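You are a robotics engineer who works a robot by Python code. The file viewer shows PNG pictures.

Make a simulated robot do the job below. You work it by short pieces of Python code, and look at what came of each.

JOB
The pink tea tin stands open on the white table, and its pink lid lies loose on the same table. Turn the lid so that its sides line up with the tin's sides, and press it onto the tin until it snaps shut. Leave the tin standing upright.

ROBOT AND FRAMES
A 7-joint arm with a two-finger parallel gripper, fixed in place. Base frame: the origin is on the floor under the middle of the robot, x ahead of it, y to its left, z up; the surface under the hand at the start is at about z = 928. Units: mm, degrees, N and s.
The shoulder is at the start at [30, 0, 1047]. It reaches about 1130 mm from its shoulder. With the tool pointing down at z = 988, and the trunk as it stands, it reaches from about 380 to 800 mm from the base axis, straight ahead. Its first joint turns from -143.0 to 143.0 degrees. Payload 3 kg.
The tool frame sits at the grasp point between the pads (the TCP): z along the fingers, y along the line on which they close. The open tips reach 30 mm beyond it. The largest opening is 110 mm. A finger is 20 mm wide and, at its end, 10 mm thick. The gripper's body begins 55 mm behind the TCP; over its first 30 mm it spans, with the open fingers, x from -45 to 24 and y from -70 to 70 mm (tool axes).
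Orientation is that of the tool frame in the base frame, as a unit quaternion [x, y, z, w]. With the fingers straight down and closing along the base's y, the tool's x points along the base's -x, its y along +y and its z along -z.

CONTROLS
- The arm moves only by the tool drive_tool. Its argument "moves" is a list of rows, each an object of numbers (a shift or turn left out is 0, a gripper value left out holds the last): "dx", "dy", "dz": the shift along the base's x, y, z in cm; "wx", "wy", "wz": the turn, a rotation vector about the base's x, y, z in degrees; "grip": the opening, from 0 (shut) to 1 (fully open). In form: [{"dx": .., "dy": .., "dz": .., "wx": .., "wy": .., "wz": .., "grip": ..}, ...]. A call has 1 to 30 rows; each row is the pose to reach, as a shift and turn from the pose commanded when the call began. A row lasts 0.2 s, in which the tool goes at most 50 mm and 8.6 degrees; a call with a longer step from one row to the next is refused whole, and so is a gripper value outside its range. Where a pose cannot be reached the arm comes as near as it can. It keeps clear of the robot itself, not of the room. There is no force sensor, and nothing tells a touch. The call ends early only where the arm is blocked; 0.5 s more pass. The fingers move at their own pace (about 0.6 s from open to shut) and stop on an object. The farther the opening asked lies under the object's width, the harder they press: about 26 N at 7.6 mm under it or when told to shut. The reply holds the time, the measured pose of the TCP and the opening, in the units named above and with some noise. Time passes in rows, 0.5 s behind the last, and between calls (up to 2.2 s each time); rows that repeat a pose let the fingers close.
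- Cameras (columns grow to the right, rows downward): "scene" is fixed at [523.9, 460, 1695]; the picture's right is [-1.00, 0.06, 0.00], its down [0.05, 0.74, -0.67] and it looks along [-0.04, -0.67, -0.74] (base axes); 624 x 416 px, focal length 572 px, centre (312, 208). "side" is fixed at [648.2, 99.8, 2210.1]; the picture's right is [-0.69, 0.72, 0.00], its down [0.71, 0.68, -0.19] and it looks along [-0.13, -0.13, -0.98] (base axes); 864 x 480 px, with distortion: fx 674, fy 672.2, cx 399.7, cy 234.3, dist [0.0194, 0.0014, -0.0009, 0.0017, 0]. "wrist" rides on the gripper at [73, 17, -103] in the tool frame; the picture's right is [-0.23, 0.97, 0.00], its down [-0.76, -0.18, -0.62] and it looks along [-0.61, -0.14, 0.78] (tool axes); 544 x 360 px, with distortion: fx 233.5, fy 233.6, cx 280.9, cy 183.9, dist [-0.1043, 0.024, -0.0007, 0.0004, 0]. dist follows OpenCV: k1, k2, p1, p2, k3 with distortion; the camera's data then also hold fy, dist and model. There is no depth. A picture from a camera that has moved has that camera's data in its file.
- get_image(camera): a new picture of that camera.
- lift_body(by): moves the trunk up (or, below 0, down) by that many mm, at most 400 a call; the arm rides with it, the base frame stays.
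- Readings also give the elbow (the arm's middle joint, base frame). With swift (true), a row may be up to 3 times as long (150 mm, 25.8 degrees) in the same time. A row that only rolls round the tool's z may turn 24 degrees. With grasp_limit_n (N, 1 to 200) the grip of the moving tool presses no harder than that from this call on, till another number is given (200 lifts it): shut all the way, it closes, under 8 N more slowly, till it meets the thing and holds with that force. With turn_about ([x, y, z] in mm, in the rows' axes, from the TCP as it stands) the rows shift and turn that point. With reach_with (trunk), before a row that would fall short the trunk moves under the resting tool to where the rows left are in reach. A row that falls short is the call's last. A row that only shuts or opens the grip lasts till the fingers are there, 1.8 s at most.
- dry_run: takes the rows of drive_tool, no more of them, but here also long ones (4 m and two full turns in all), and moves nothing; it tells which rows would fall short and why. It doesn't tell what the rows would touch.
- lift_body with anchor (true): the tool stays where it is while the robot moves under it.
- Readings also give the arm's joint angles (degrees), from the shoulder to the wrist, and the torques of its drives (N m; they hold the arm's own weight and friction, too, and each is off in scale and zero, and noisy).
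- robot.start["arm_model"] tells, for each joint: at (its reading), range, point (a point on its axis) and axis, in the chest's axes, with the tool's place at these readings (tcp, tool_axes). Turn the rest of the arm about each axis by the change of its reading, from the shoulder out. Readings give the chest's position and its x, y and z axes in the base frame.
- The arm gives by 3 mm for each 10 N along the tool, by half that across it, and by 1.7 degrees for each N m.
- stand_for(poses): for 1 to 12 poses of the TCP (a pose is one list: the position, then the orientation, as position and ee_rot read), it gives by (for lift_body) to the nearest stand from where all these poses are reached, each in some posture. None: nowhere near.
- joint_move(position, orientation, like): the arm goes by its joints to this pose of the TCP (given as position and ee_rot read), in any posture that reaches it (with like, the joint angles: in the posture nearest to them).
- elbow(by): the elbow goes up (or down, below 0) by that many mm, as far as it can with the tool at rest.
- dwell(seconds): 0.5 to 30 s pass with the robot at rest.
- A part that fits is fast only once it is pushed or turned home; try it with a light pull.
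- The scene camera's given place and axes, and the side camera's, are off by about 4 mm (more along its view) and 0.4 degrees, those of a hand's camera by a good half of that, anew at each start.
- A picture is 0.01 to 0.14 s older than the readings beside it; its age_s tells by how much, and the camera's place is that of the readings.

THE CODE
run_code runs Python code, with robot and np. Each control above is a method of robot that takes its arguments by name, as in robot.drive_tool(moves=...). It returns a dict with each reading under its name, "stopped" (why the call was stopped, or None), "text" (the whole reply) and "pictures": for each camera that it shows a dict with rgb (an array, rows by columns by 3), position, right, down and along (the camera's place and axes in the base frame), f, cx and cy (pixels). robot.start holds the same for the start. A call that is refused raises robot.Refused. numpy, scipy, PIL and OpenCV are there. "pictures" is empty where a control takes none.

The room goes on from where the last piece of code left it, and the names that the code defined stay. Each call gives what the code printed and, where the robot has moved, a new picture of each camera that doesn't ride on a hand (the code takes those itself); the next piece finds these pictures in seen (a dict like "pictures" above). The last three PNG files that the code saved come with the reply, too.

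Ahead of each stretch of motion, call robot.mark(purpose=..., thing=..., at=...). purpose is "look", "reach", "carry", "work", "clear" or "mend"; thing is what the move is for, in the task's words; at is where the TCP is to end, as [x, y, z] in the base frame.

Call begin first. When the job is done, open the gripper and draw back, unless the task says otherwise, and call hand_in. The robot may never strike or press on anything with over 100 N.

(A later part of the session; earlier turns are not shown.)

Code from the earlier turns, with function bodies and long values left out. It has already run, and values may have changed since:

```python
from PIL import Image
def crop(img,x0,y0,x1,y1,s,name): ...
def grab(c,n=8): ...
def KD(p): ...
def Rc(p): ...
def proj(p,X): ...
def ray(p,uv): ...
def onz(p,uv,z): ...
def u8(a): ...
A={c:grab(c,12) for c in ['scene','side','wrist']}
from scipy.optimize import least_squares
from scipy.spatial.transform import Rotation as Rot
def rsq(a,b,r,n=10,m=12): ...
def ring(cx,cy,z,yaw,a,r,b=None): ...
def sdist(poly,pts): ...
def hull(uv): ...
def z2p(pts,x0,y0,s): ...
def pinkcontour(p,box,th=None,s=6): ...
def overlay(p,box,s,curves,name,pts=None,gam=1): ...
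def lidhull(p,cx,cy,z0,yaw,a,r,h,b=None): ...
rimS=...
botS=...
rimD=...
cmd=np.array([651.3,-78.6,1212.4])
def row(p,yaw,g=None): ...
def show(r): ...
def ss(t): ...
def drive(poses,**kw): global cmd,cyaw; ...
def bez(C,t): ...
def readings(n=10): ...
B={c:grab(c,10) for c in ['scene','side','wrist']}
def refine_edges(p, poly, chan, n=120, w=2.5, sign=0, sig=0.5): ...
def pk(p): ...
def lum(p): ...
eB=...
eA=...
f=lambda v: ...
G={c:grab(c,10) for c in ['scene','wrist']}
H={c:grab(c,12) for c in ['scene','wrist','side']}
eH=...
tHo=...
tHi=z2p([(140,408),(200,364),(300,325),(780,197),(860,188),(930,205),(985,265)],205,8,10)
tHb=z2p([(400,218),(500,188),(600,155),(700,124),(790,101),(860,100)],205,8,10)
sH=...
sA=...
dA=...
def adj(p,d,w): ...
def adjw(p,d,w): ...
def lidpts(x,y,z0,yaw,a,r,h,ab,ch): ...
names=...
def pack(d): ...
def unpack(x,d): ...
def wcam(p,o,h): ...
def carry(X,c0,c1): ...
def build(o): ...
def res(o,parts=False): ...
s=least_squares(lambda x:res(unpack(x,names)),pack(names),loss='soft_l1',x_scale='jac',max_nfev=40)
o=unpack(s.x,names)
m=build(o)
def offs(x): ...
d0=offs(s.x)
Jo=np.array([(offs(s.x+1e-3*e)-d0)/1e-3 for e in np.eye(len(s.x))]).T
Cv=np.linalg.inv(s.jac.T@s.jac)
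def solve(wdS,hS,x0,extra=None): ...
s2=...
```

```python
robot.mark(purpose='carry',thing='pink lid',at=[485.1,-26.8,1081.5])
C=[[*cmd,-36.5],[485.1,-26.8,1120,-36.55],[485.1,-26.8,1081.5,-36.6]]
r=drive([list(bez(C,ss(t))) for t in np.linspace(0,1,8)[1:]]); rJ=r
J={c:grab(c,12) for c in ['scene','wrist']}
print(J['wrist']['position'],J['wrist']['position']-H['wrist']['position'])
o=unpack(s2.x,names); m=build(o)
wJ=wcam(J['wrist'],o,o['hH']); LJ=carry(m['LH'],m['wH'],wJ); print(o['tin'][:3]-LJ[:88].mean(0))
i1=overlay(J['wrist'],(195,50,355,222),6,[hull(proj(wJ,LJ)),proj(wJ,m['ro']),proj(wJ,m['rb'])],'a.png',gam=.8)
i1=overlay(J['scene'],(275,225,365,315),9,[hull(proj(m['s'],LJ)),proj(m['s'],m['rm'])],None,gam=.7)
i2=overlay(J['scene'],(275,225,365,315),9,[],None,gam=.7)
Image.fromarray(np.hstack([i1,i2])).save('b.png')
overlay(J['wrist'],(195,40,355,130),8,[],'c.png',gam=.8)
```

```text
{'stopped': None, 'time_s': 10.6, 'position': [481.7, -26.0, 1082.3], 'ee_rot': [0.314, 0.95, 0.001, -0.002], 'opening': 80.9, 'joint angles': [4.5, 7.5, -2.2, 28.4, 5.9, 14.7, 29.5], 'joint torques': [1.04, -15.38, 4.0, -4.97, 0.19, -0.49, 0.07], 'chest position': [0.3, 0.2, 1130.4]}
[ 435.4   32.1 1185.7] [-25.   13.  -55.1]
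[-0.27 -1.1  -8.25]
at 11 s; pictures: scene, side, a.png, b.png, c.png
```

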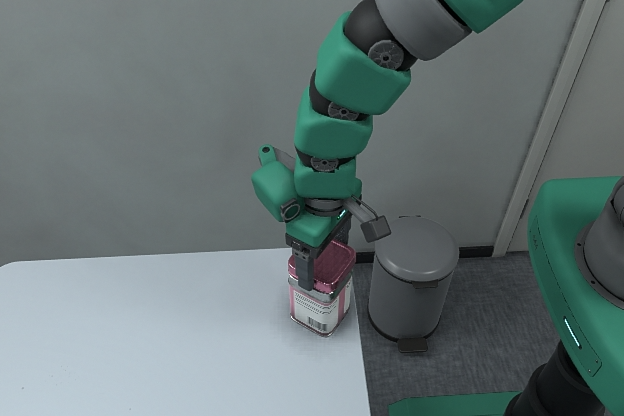

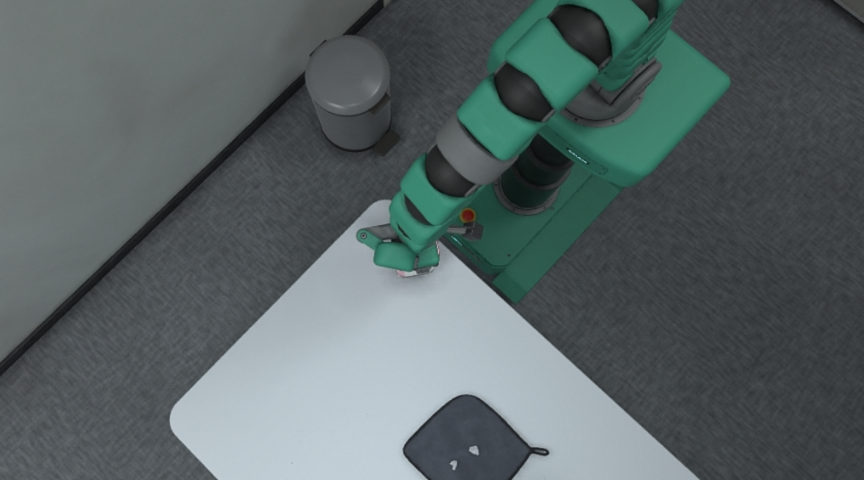

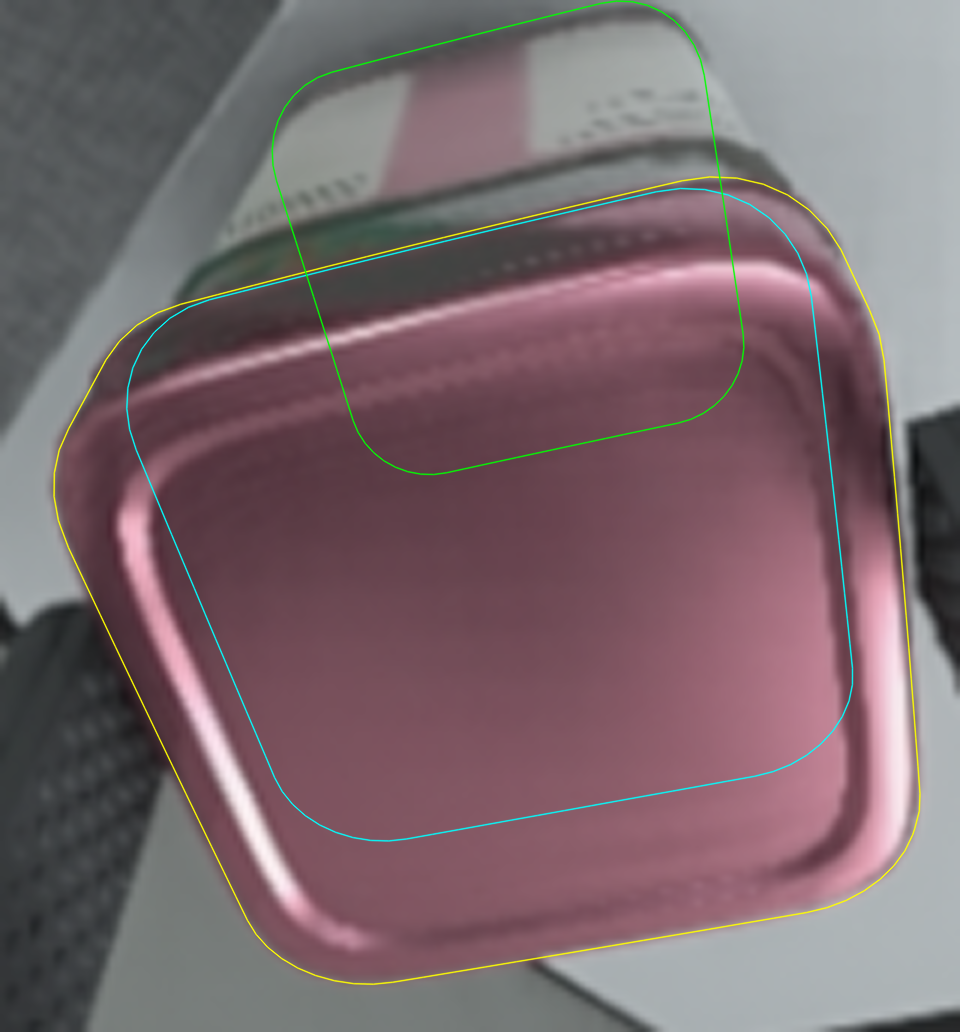

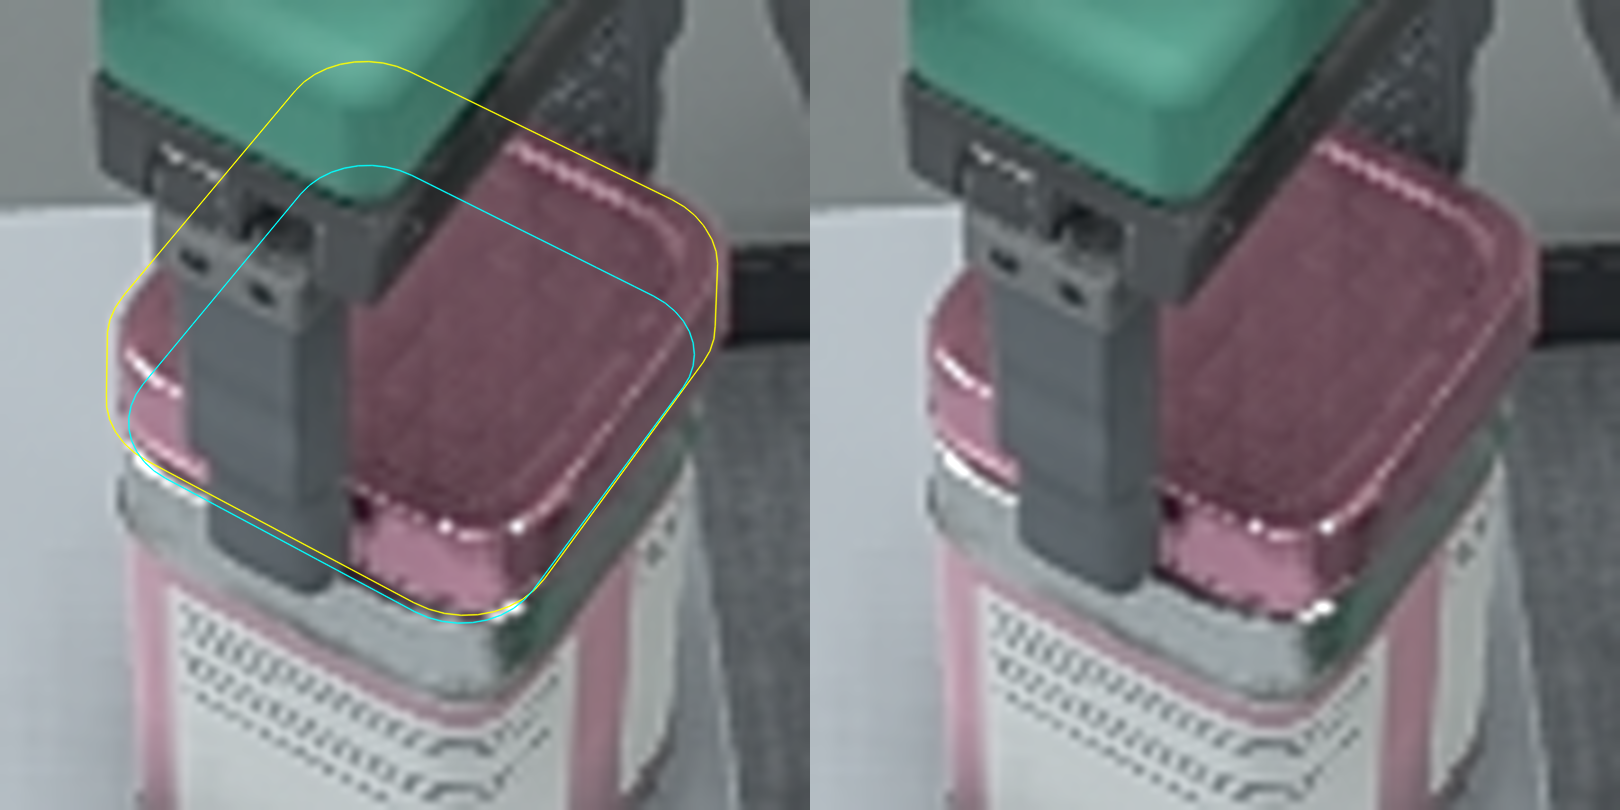

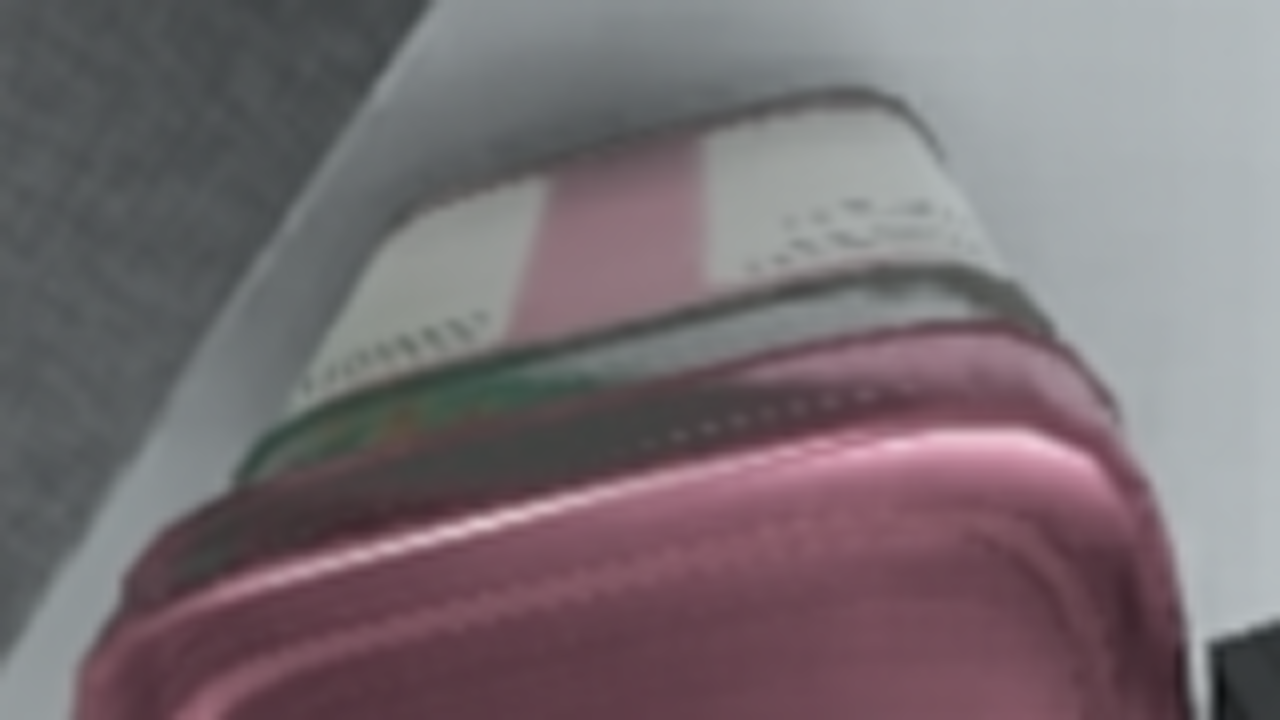

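```python
sJ=z2p([(118,325),(140,290),(165,265),(117,405),(365,572),(420,603),(470,617),(600,505),(660,425),(722,340),(728,255),(705,220),(660,195),(590,163),(530,132)],275,225,9)
tJb=z2p([(390,215),(420,193),(500,168),(600,143),(700,118),(790,95),(850,86),(900,97),(935,140)],195,40,8)
tJs=z2p([(235,475),(260,440),(310,410),(400,378),(500,350),(600,325),(700,298),(800,272),(880,261),(950,264),(1010,283),(1050,325)],195,40,8)
tSs=z2p([(143,410),(160,440),(200,467),(280,512),(360,556),(420,582),(460,586),(500,570),(560,503),(620,420),(665,340)],270,230,8)
tHs=z2p([(200,322),(300,273),(450,232),(600,187),(760,147),(860,137),(930,152),(985,200)],205,8,10)
names2=dict(names); names2['hJ']=np.zeros(6); names2['bead']=[15,37.5]
def build2(o):
    m=build(o); m['wJ']=wcam(J['wrist'],o,o['hJ']); m['LJ']=carry(m['LG'],m['wG'],m['wJ'])
    t=o['tin'];a,r,ab=o['ts']; m['rs']=ring(t[0],t[1],t[2]-o['bead'][0],t[3],o['bead'][1],r+o['bead'][1]-a)
    m['rs2']=ring(t[0],t[1],t[2]-o['bead'][0]-.7,t[3],o['bead'][1],r+o['bead'][1]-a)
    return m
def res2(o):
    R=res(o,True); m=build2(o)
    R['sJ']=sdist(hull(proj(m['s'],m['LJ'])),sJ); R['tJb']=sdist(proj(m['wJ'],m['rb']),tJb); R['tJs']=sdist(proj(m['wJ'],m['rs']),tJs)
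    R['tSs']=sdist(proj(m['s'],m['rs2']),tSs); R['tHs']=sdist(proj(m['wH'],m['rs']),tHs)
    return R
def solve2(wdS,hS,x0):
    def r2(x):
        o=unpack(x,names2); R=res2(o)
        pr=[o['wd']/wdS,o['ww']/.25,o['sd']/4,o['sw']/.4,o['dd']/4,o['dw']/.4,(o['z0']-928)/3,o['slip']/[.3,.5,.5],[(o['ls'][4]-1.5)/1]]
        for k in ['hA','hB','hG','hH','hJ']: pr.append(o[k]/hS)
        d=np.concatenate([v/0.35 for v in R.values()]); d=np.sign(d)*np.sqrt(2*(np.sqrt(1+d*d)-1))
        return np.concatenate([d]+pr)
    return least_squares(r2,x0,x_scale='jac',max_nfev=25)
def offs2(x):
    o=unpack(x,names2); m=build2(o); b=m['LJ'][:88]; c=b.mean(0); e=b[0]-b[75]
    n=np.linalg.svd(b-c)[2][2]; n*=np.sign(n[2])
    return np.r_[o['tin'][:3]-c,o['tin'][3]-(np.degrees(np.arctan2(e[1],e[0]))-90),np.degrees(n[:2])]
s3=solve2(np.array([1.5,2,2.5]),np.array([1.3,1.3,1.3,.15,.15,.15]),np.r_[s2.x,np.zeros(6),15,37.5])
o=unpack(s3.x,names2); m=build2(o)
d0=offs2(s3.x); Jo=np.array([(offs2(s3.x+1e-3*e)-d0)/1e-3 for e in np.eye(len(s3.x))]).T
print(d0,np.sqrt(np.diag(Jo@np.linalg.inv(s3.jac.T@s3.jac)@Jo.T)))
print({k:o[k] for k in ['wd','hH','hJ','z0','tin','ls','ts','bead']})
print({k:(float(round(v.mean(),2)),float(round(v.std(),2))) for k,v in res2(o).items()})
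overlay(J['wrist'],(195,40,355,130),8,[proj(m['wJ'],m['LJ'][:88]),proj(m['wJ'],m['rs']),proj(m['wJ'],m['rb'])],'c.png',gam=.8)
overlay(J['scene'],(275,225,365,340),9,[hull(proj(m['s'],m['LJ'])),proj(m['s'],m['rs2']),proj(m['s'],m['rb'])],'b.png',gam=.7);
```

```text
[ 1.17 -0.2  -6.38 -0.11 -0.07 -0.02] [0.16 0.27 0.62 0.26 0.17 0.18]
{'wd': array([ 1.15, -1.07,  2.1 ]), 'hH': array([ 0.99, -0.41,  0.29, -0.02,  0.  ,  0.04]), 'hJ': array([-0.41, -1.16, -1.64, -0.  , -0.02, -0.06]), 'z0': array([929.08]), 'tin': array([ 486.52,  -26.69, 1042.62,  -36.34]), 'ls': array([37.97, 13.61, 18.36, 38.52,  1.79]), 'ts': array([36.08, 13.27, 37.83]), 'bead': array([19.66, 37.96])}
{'eA': (-0.04, 0.21), 'eB': (0.01, 0.35), 'eH': (0.0, 0.4), 'sA': (0.09, 0.15), 'sH': (-0.01, 0.27), 'dA': (0.04, 0.15), 'tHo': (0.15, 0.6), 'tHi': (-0.07, 0.3), 'tHb': (-0.16, 0.35), 'rimS': (-0.09, 0.24), 'botS': (0.05, 0.23), 'rimD': (0.1, 0.21), 'sJ': (-0.12, 0.28), 'tJb': (0.11, 0.34), 'tJs': (0.0, 0.41), 'tSs': (0.08, 0.29), 'tHs': (-0.07, 0.29)}
at 11 s; pictures: c.png, b.png
```

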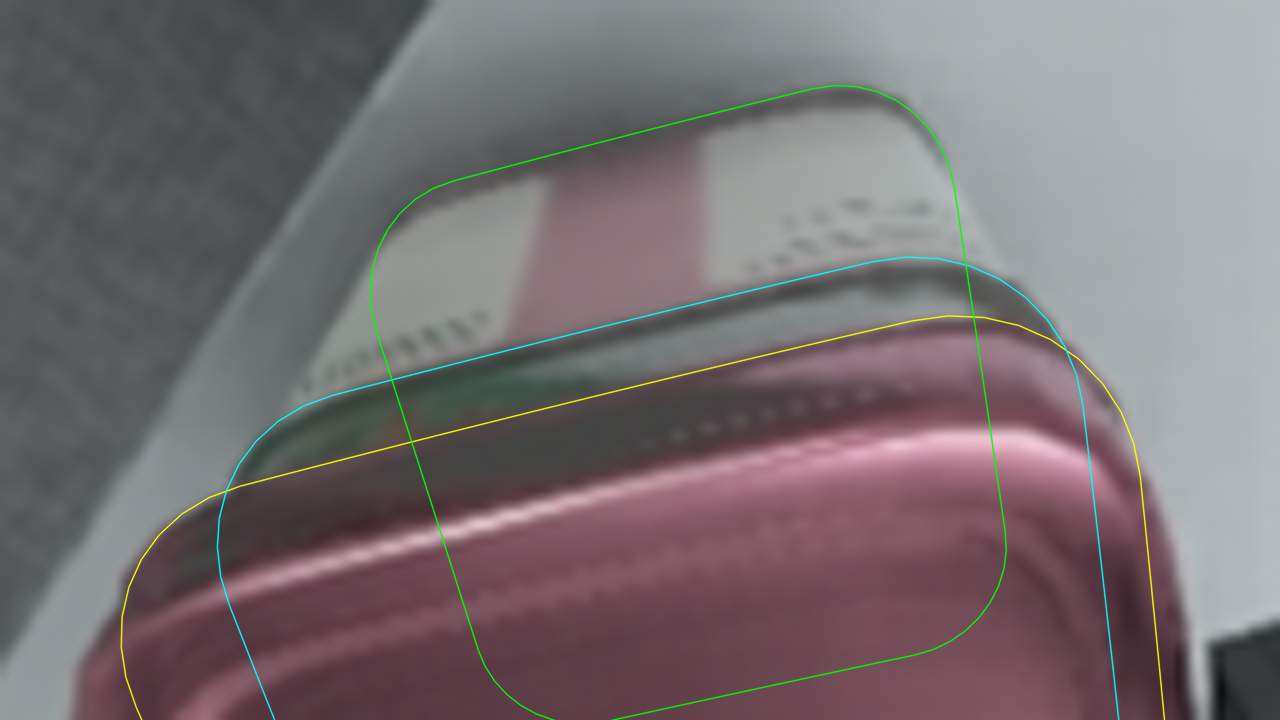

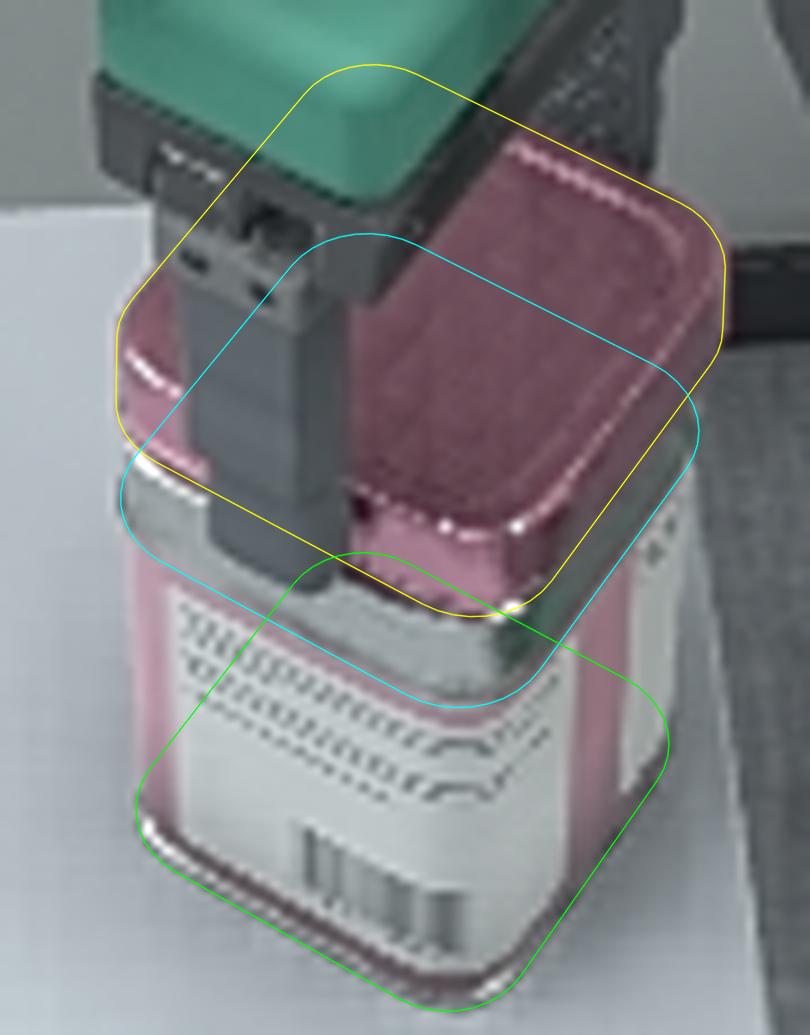

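```python
robot.mark(purpose='work',thing='pink lid onto the tin',at=[486.3,-27.0,1050])
ps=[[485.9,-26.9,1080.5,-36.65],[486.3,-27,1078.5,-36.7]]+[[486.3,-27,z,-36.7] for z in (1076,1073,1070,1067,1064,1062)]
r=drive(ps); rK=r
K_={c:grab(c,12) for c in ['scene','wrist']}
print(K_['wrist']['position'],K_['wrist']['position']-J['wrist']['position'])
def look(Q,dz):
    L=m['LJ']+[1.17,-.2,dz]
    i1=overlay(Q['scene'],(275,235,365,345),8,[hull(proj(m['s'],L)),proj(m['s'],m['rs2']),proj(m['s'],m['rb'])],None,gam=.7)
    i2=overlay(Q['scene'],(275,235,365,345),8,[],None,gam=.7)
    Image.fromarray(np.hstack([i1,i2])).save('b.png')
    overlay(Q['wrist'],(180,40,380,230),5,[hull(proj(m['wH'],m['LH']))],'c.png',gam=.8)
look(K_,-19.5)
```

```text
{'stopped': None, 'time_s': 12.7, 'position': [483.2, -25.8, 1064.2], 'ee_rot': [0.314, 0.95, 0.001, -0.002], 'opening': 80.9, 'joint angles': [4.4, 8.1, -2.1, 28.7, 5.9, 13.7, 29.4], 'joint torques': [0.56, -15.75, 3.52, -5.31, 0.2, -0.36, 0.07], 'chest position': [0.2, 0.2, 1130.4]}
[ 437.5   31.7 1165.7] [  2.1  -0.4 -20. ]
at 13 s; pictures: scene, side, b.png, c.png
```

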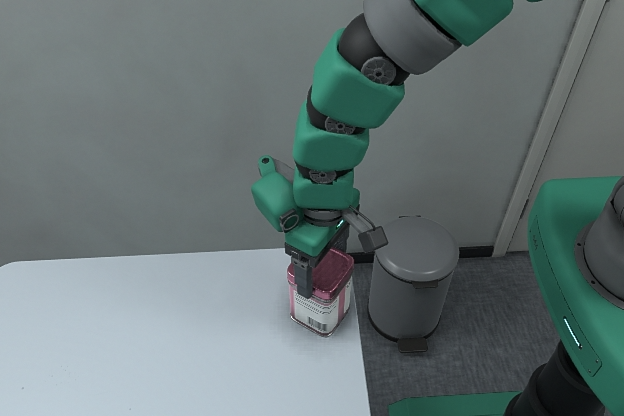

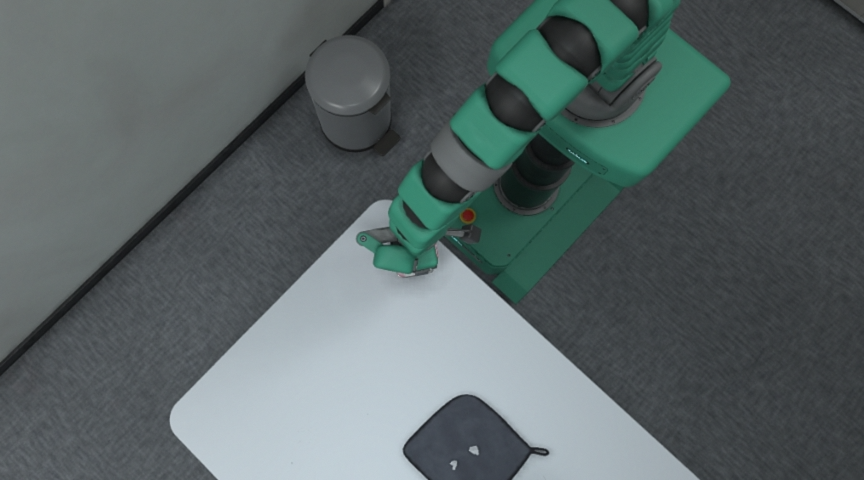

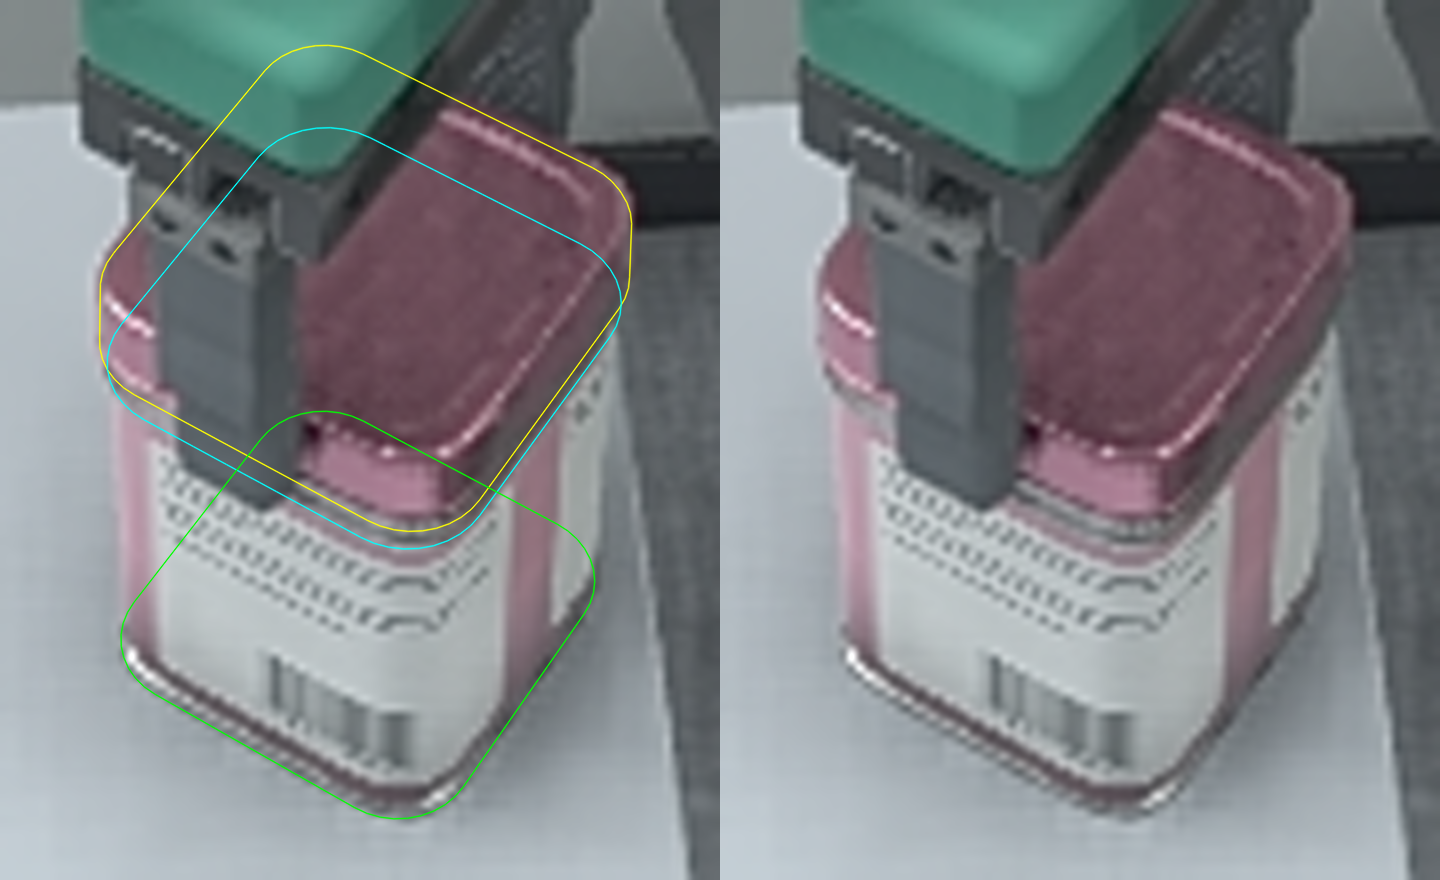

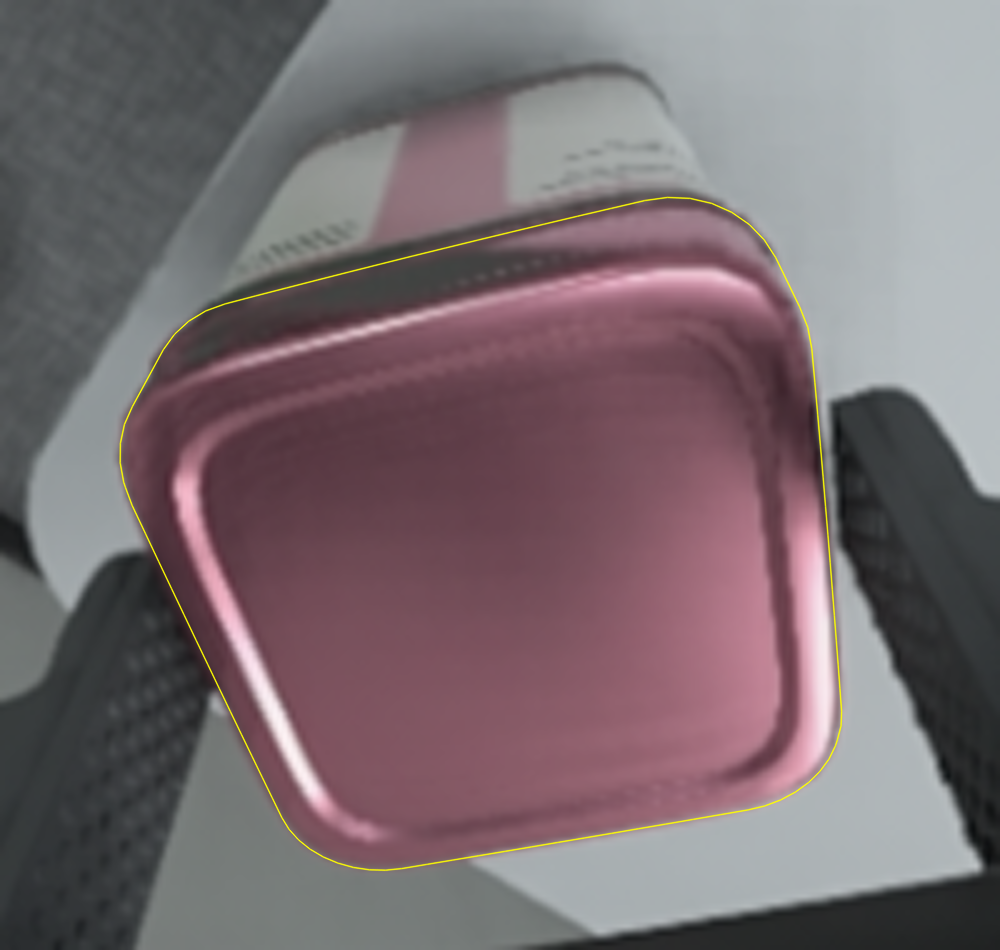

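```python
robot.mark(purpose='work',thing='pink lid onto the tin',at=[486.3,-27.0,1048])
r=drive([[486.3,-27,z,-36.7] for z in (1060,1057.5,1055,1052.5,1050,1048)]); rM=r
M={c:grab(c,12) for c in ['scene','wrist']}
print(M['wrist']['position'],M['wrist']['position']-K_['wrist']['position'])
look(M,-23)
```

```text
{'stopped': None, 'time_s': 14.1, 'position': [483.9, -24.9, 1058.6], 'ee_rot': [0.314, 0.95, 0.001, 0.002], 'opening': 81.2, 'joint angles': [4.3, 8.3, -2.1, 28.8, 6.0, 13.2, 29.3], 'joint torques': [1.18, 20.59, 3.24, 19.52, 0.17, 1.66, 0.08], 'chest position': [-0.3, 0.1, 1130.5]}
[ 435.1   31.8 1161.7] [-2.4  0.1 -4. ]
at 14 s; pictures: scene, side, b.png, c.png
```

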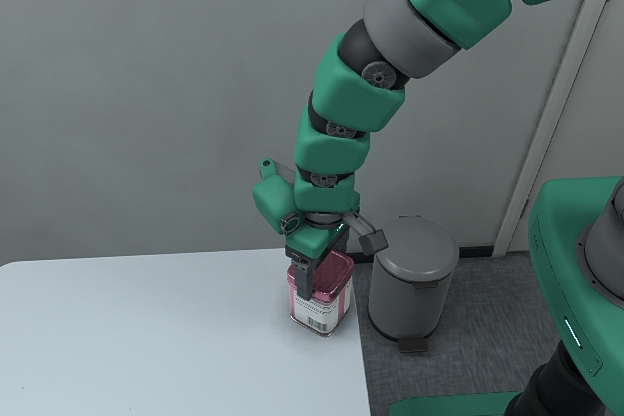

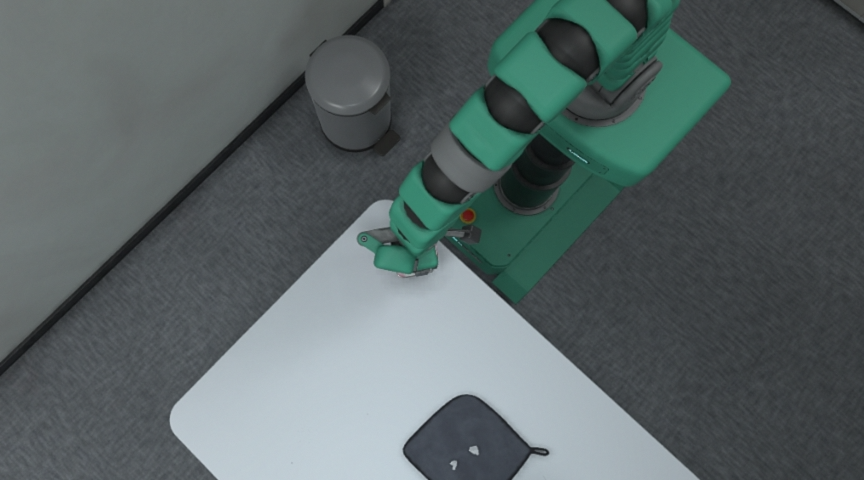

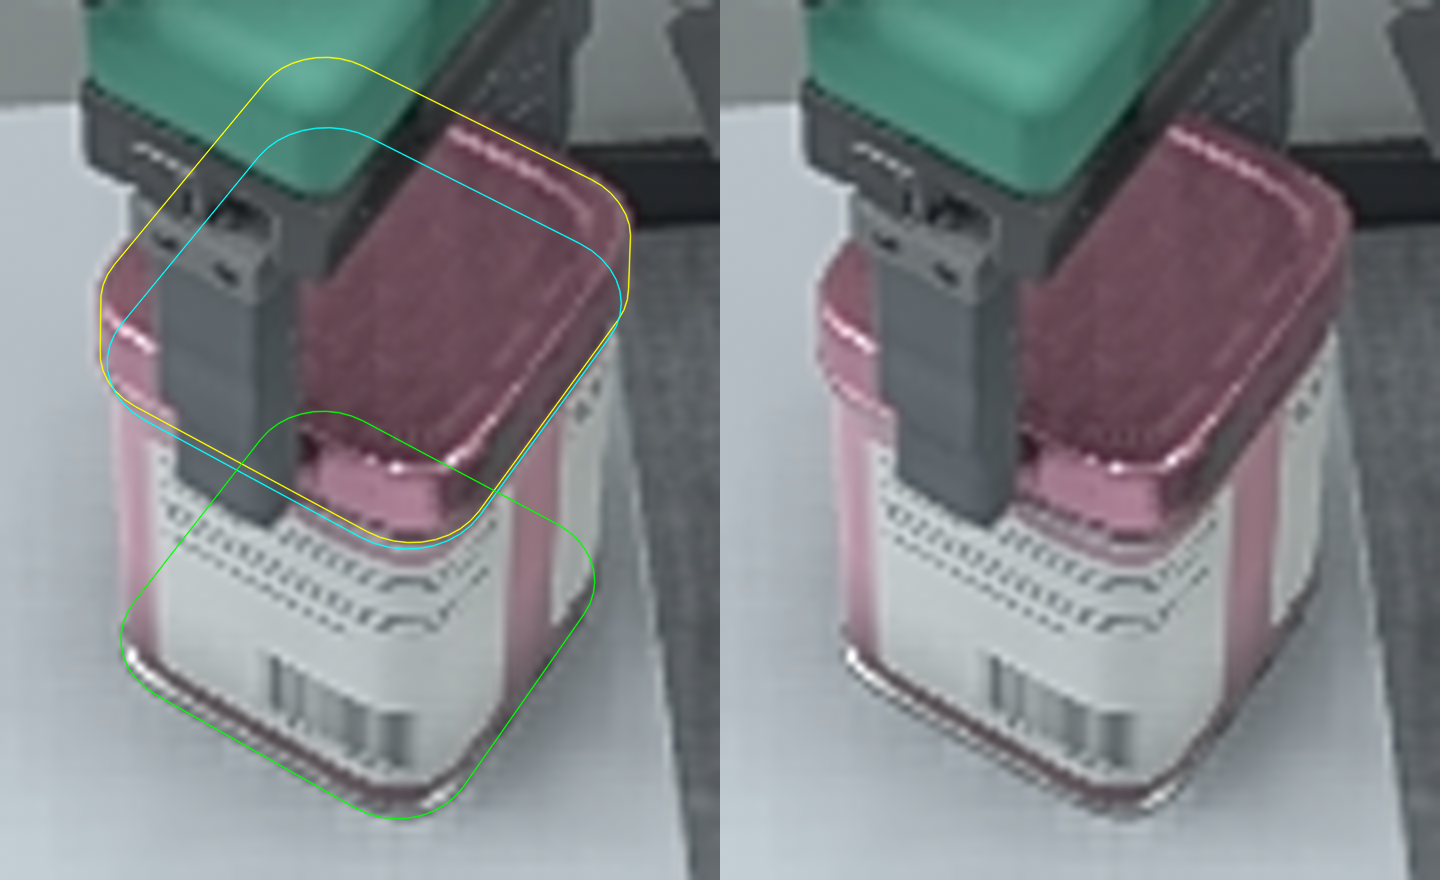

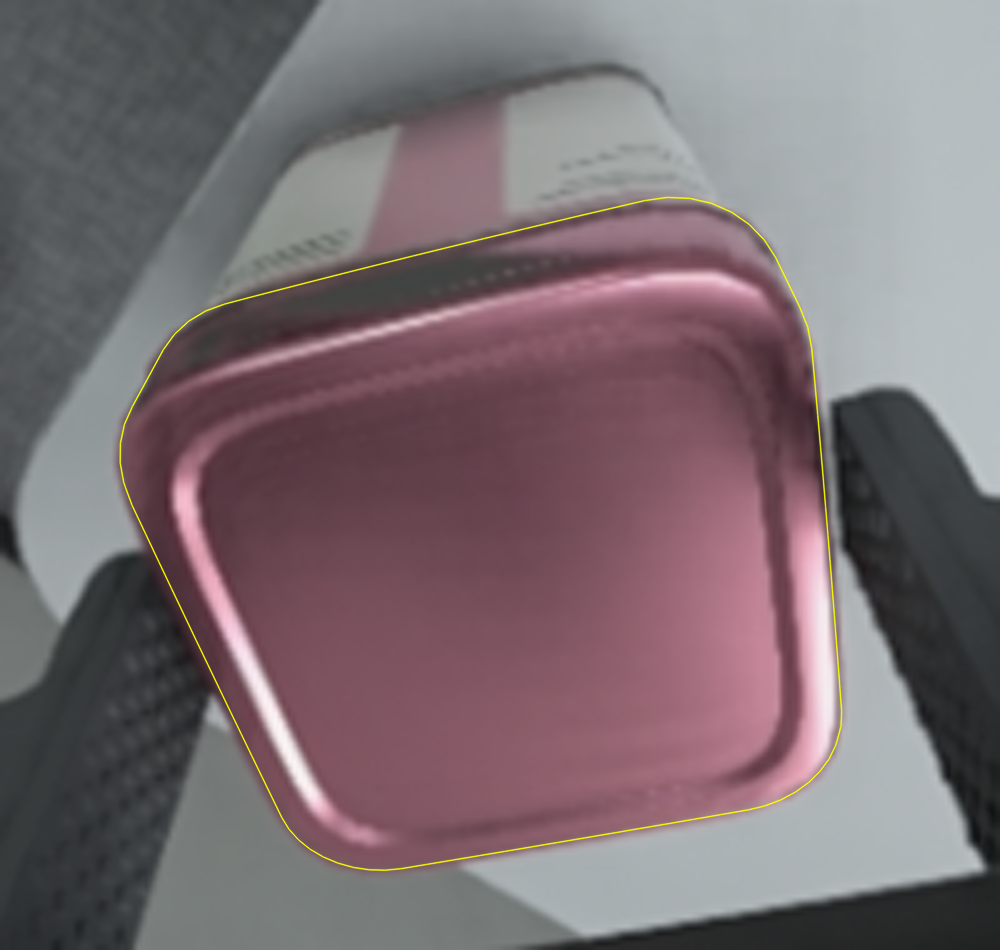

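```python
robot.mark(purpose='work',thing='pink lid: light pull to try the snap',at=[486.3,-27.0,1063])
r=drive([[486.3,-27,z,-36.7] for z in (1051,1056,1060.5,1063)]); rN=r
N={c:grab(c,12) for c in ['scene','wrist']}
print(N['wrist']['position'],N['wrist']['position']-M['wrist']['position'])
look(N,-18.5)
```

```text
{'stopped': None, 'time_s': 15.2, 'position': [485.1, -24.5, 1062.8], 'ee_rot': [0.312, 0.95, -0.001, -0.001], 'opening': 80.6, 'joint angles': [4.4, 8.1, -2.1, 28.7, 6.0, 13.7, 29.3], 'joint torques': [2.04, -17.99, 3.63, -6.11, 0.17, -0.65, 0.08], 'chest position': [0.4, 0.8, 1129.5]}
[ 436.8   31.7 1165.9] [ 1.7 -0.1  4.2]
at 15 s; pictures: scene, side, b.png, c.png
```

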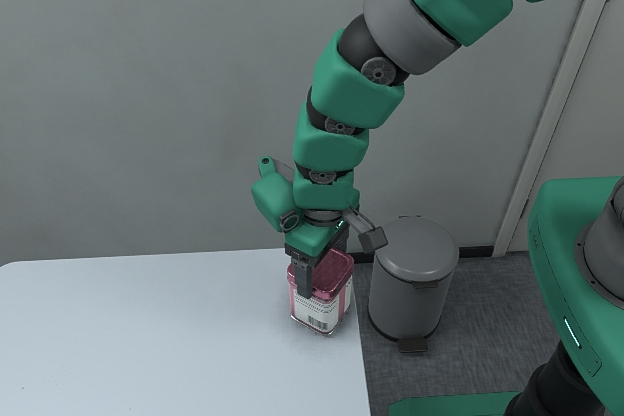

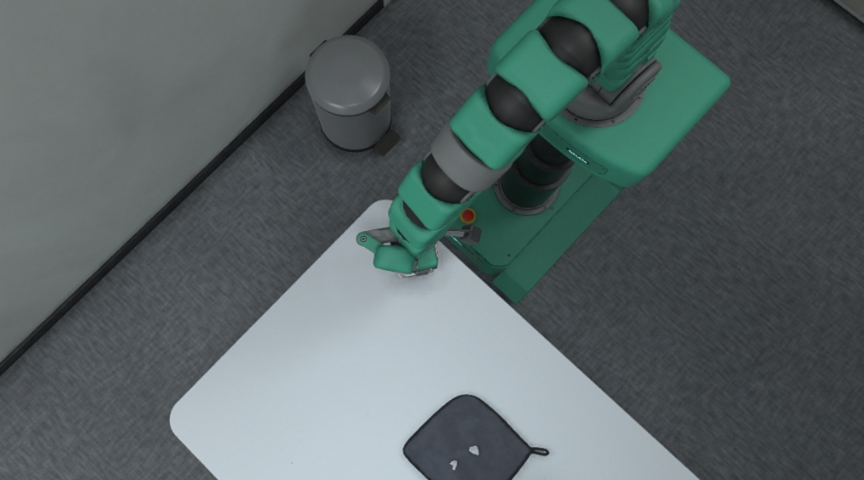

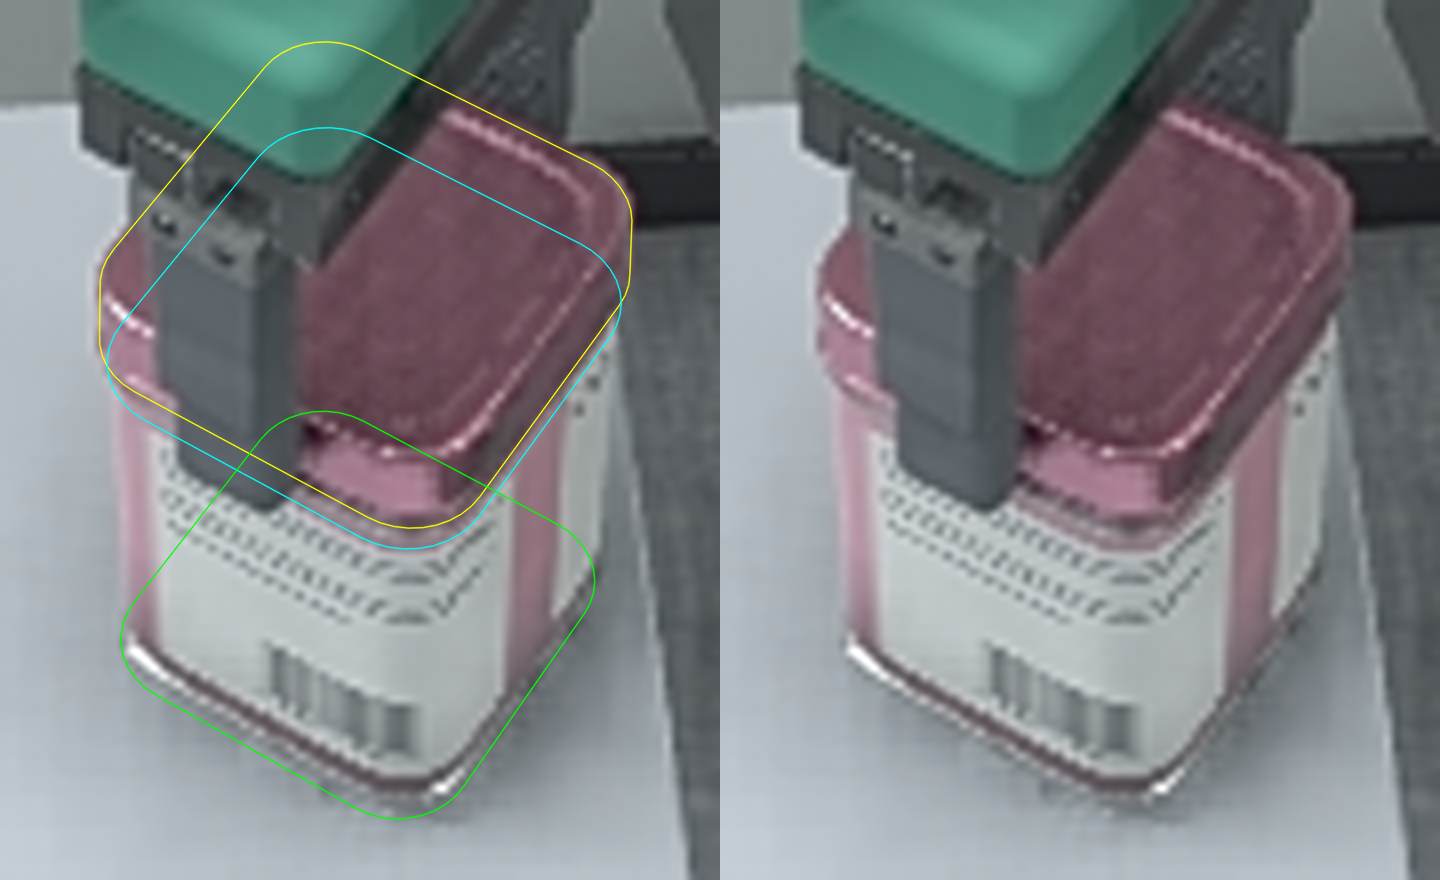

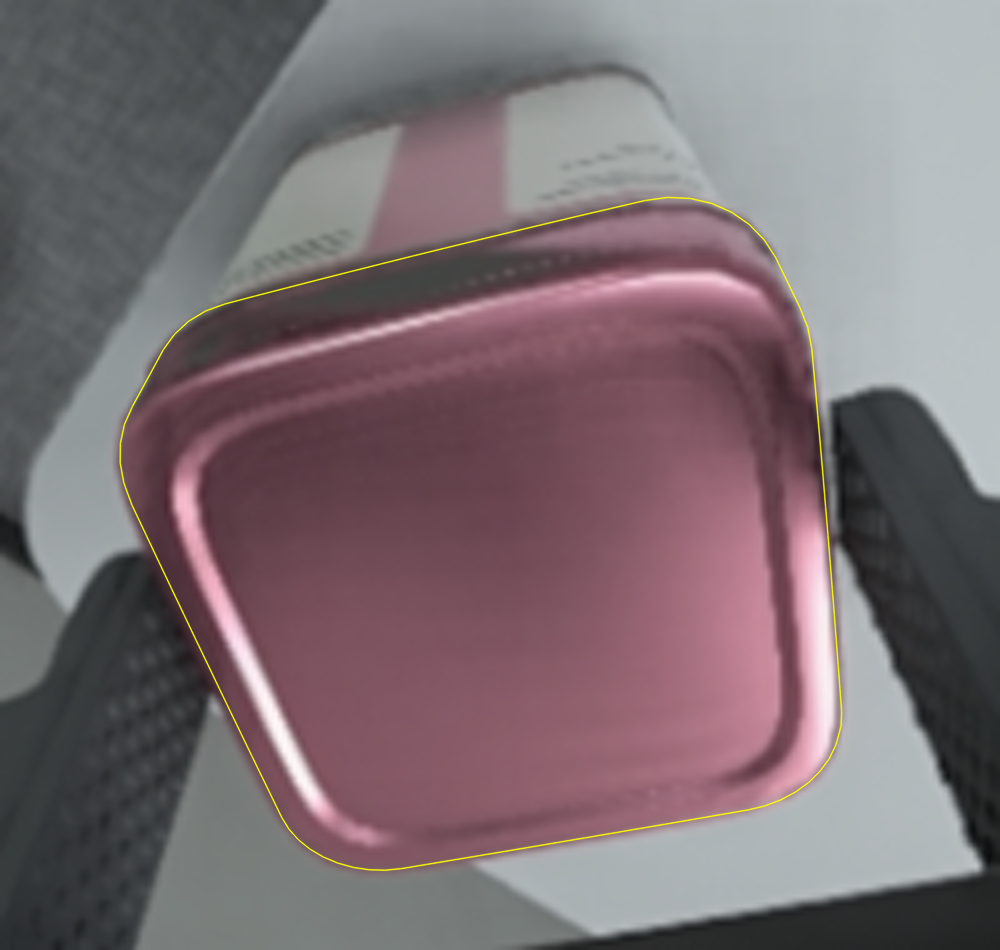

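```python
robot.mark(purpose='carry',thing='closed tea tin',at=[486.3,-27.0,1056.5])
r=drive([[486.3,-27,z,-36.7] for z in (1060.5,1058,1056.5)])
robot.mark(purpose='clear',thing='closed tea tin',at=[495,-30,1200])
C=[[*cmd,-36.7,1],[486.3,-27,1130,-36.7,1],[495,-30,1200,-36.7,1]]
r=drive([[*cmd,-36.7,1.0]]+[list(bez(C,ss(t))) for t in np.linspace(0,1,8)[1:]])
F={c:grab(c,12) for c in ['scene','wrist']}
look(F,-23.5)
overlay(F['wrist'],(170,0,400,200),5,[],'c.png',gam=.8);
```

```text
{'stopped': None, 'time_s': 16.0, 'position': [482.9, -24.2, 1058.1], 'ee_rot': [0.313, 0.95, 0.001, 0.001], 'opening': 80.6, 'joint angles': [4.3, 8.2, -2.1, 28.9, 6.1, 13.3, 29.3], 'joint torques': [1.31, -7.98, 4.22, -0.75, 0.15, -0.51, 0.06], 'chest position': [-0.0, 0.9, 1129.7]}
{'stopped': None, 'time_s': 19.2, 'position': [492.6, -27.8, 1200.5], 'ee_rot': [0.313, 0.95, 0.001, 0.001], 'opening': 109.7, 'joint angles': [5.9, 5.1, -2.7, 24.5, 5.8, 22.2, 29.7], 'joint torques': [1.58, -14.33, 4.05, -4.75, 0.1, -0.47, 0.06], 'chest position': [0.4, 0.8, 1129.6]}
at 19 s; pictures: scene, side, b.png, c.png
```

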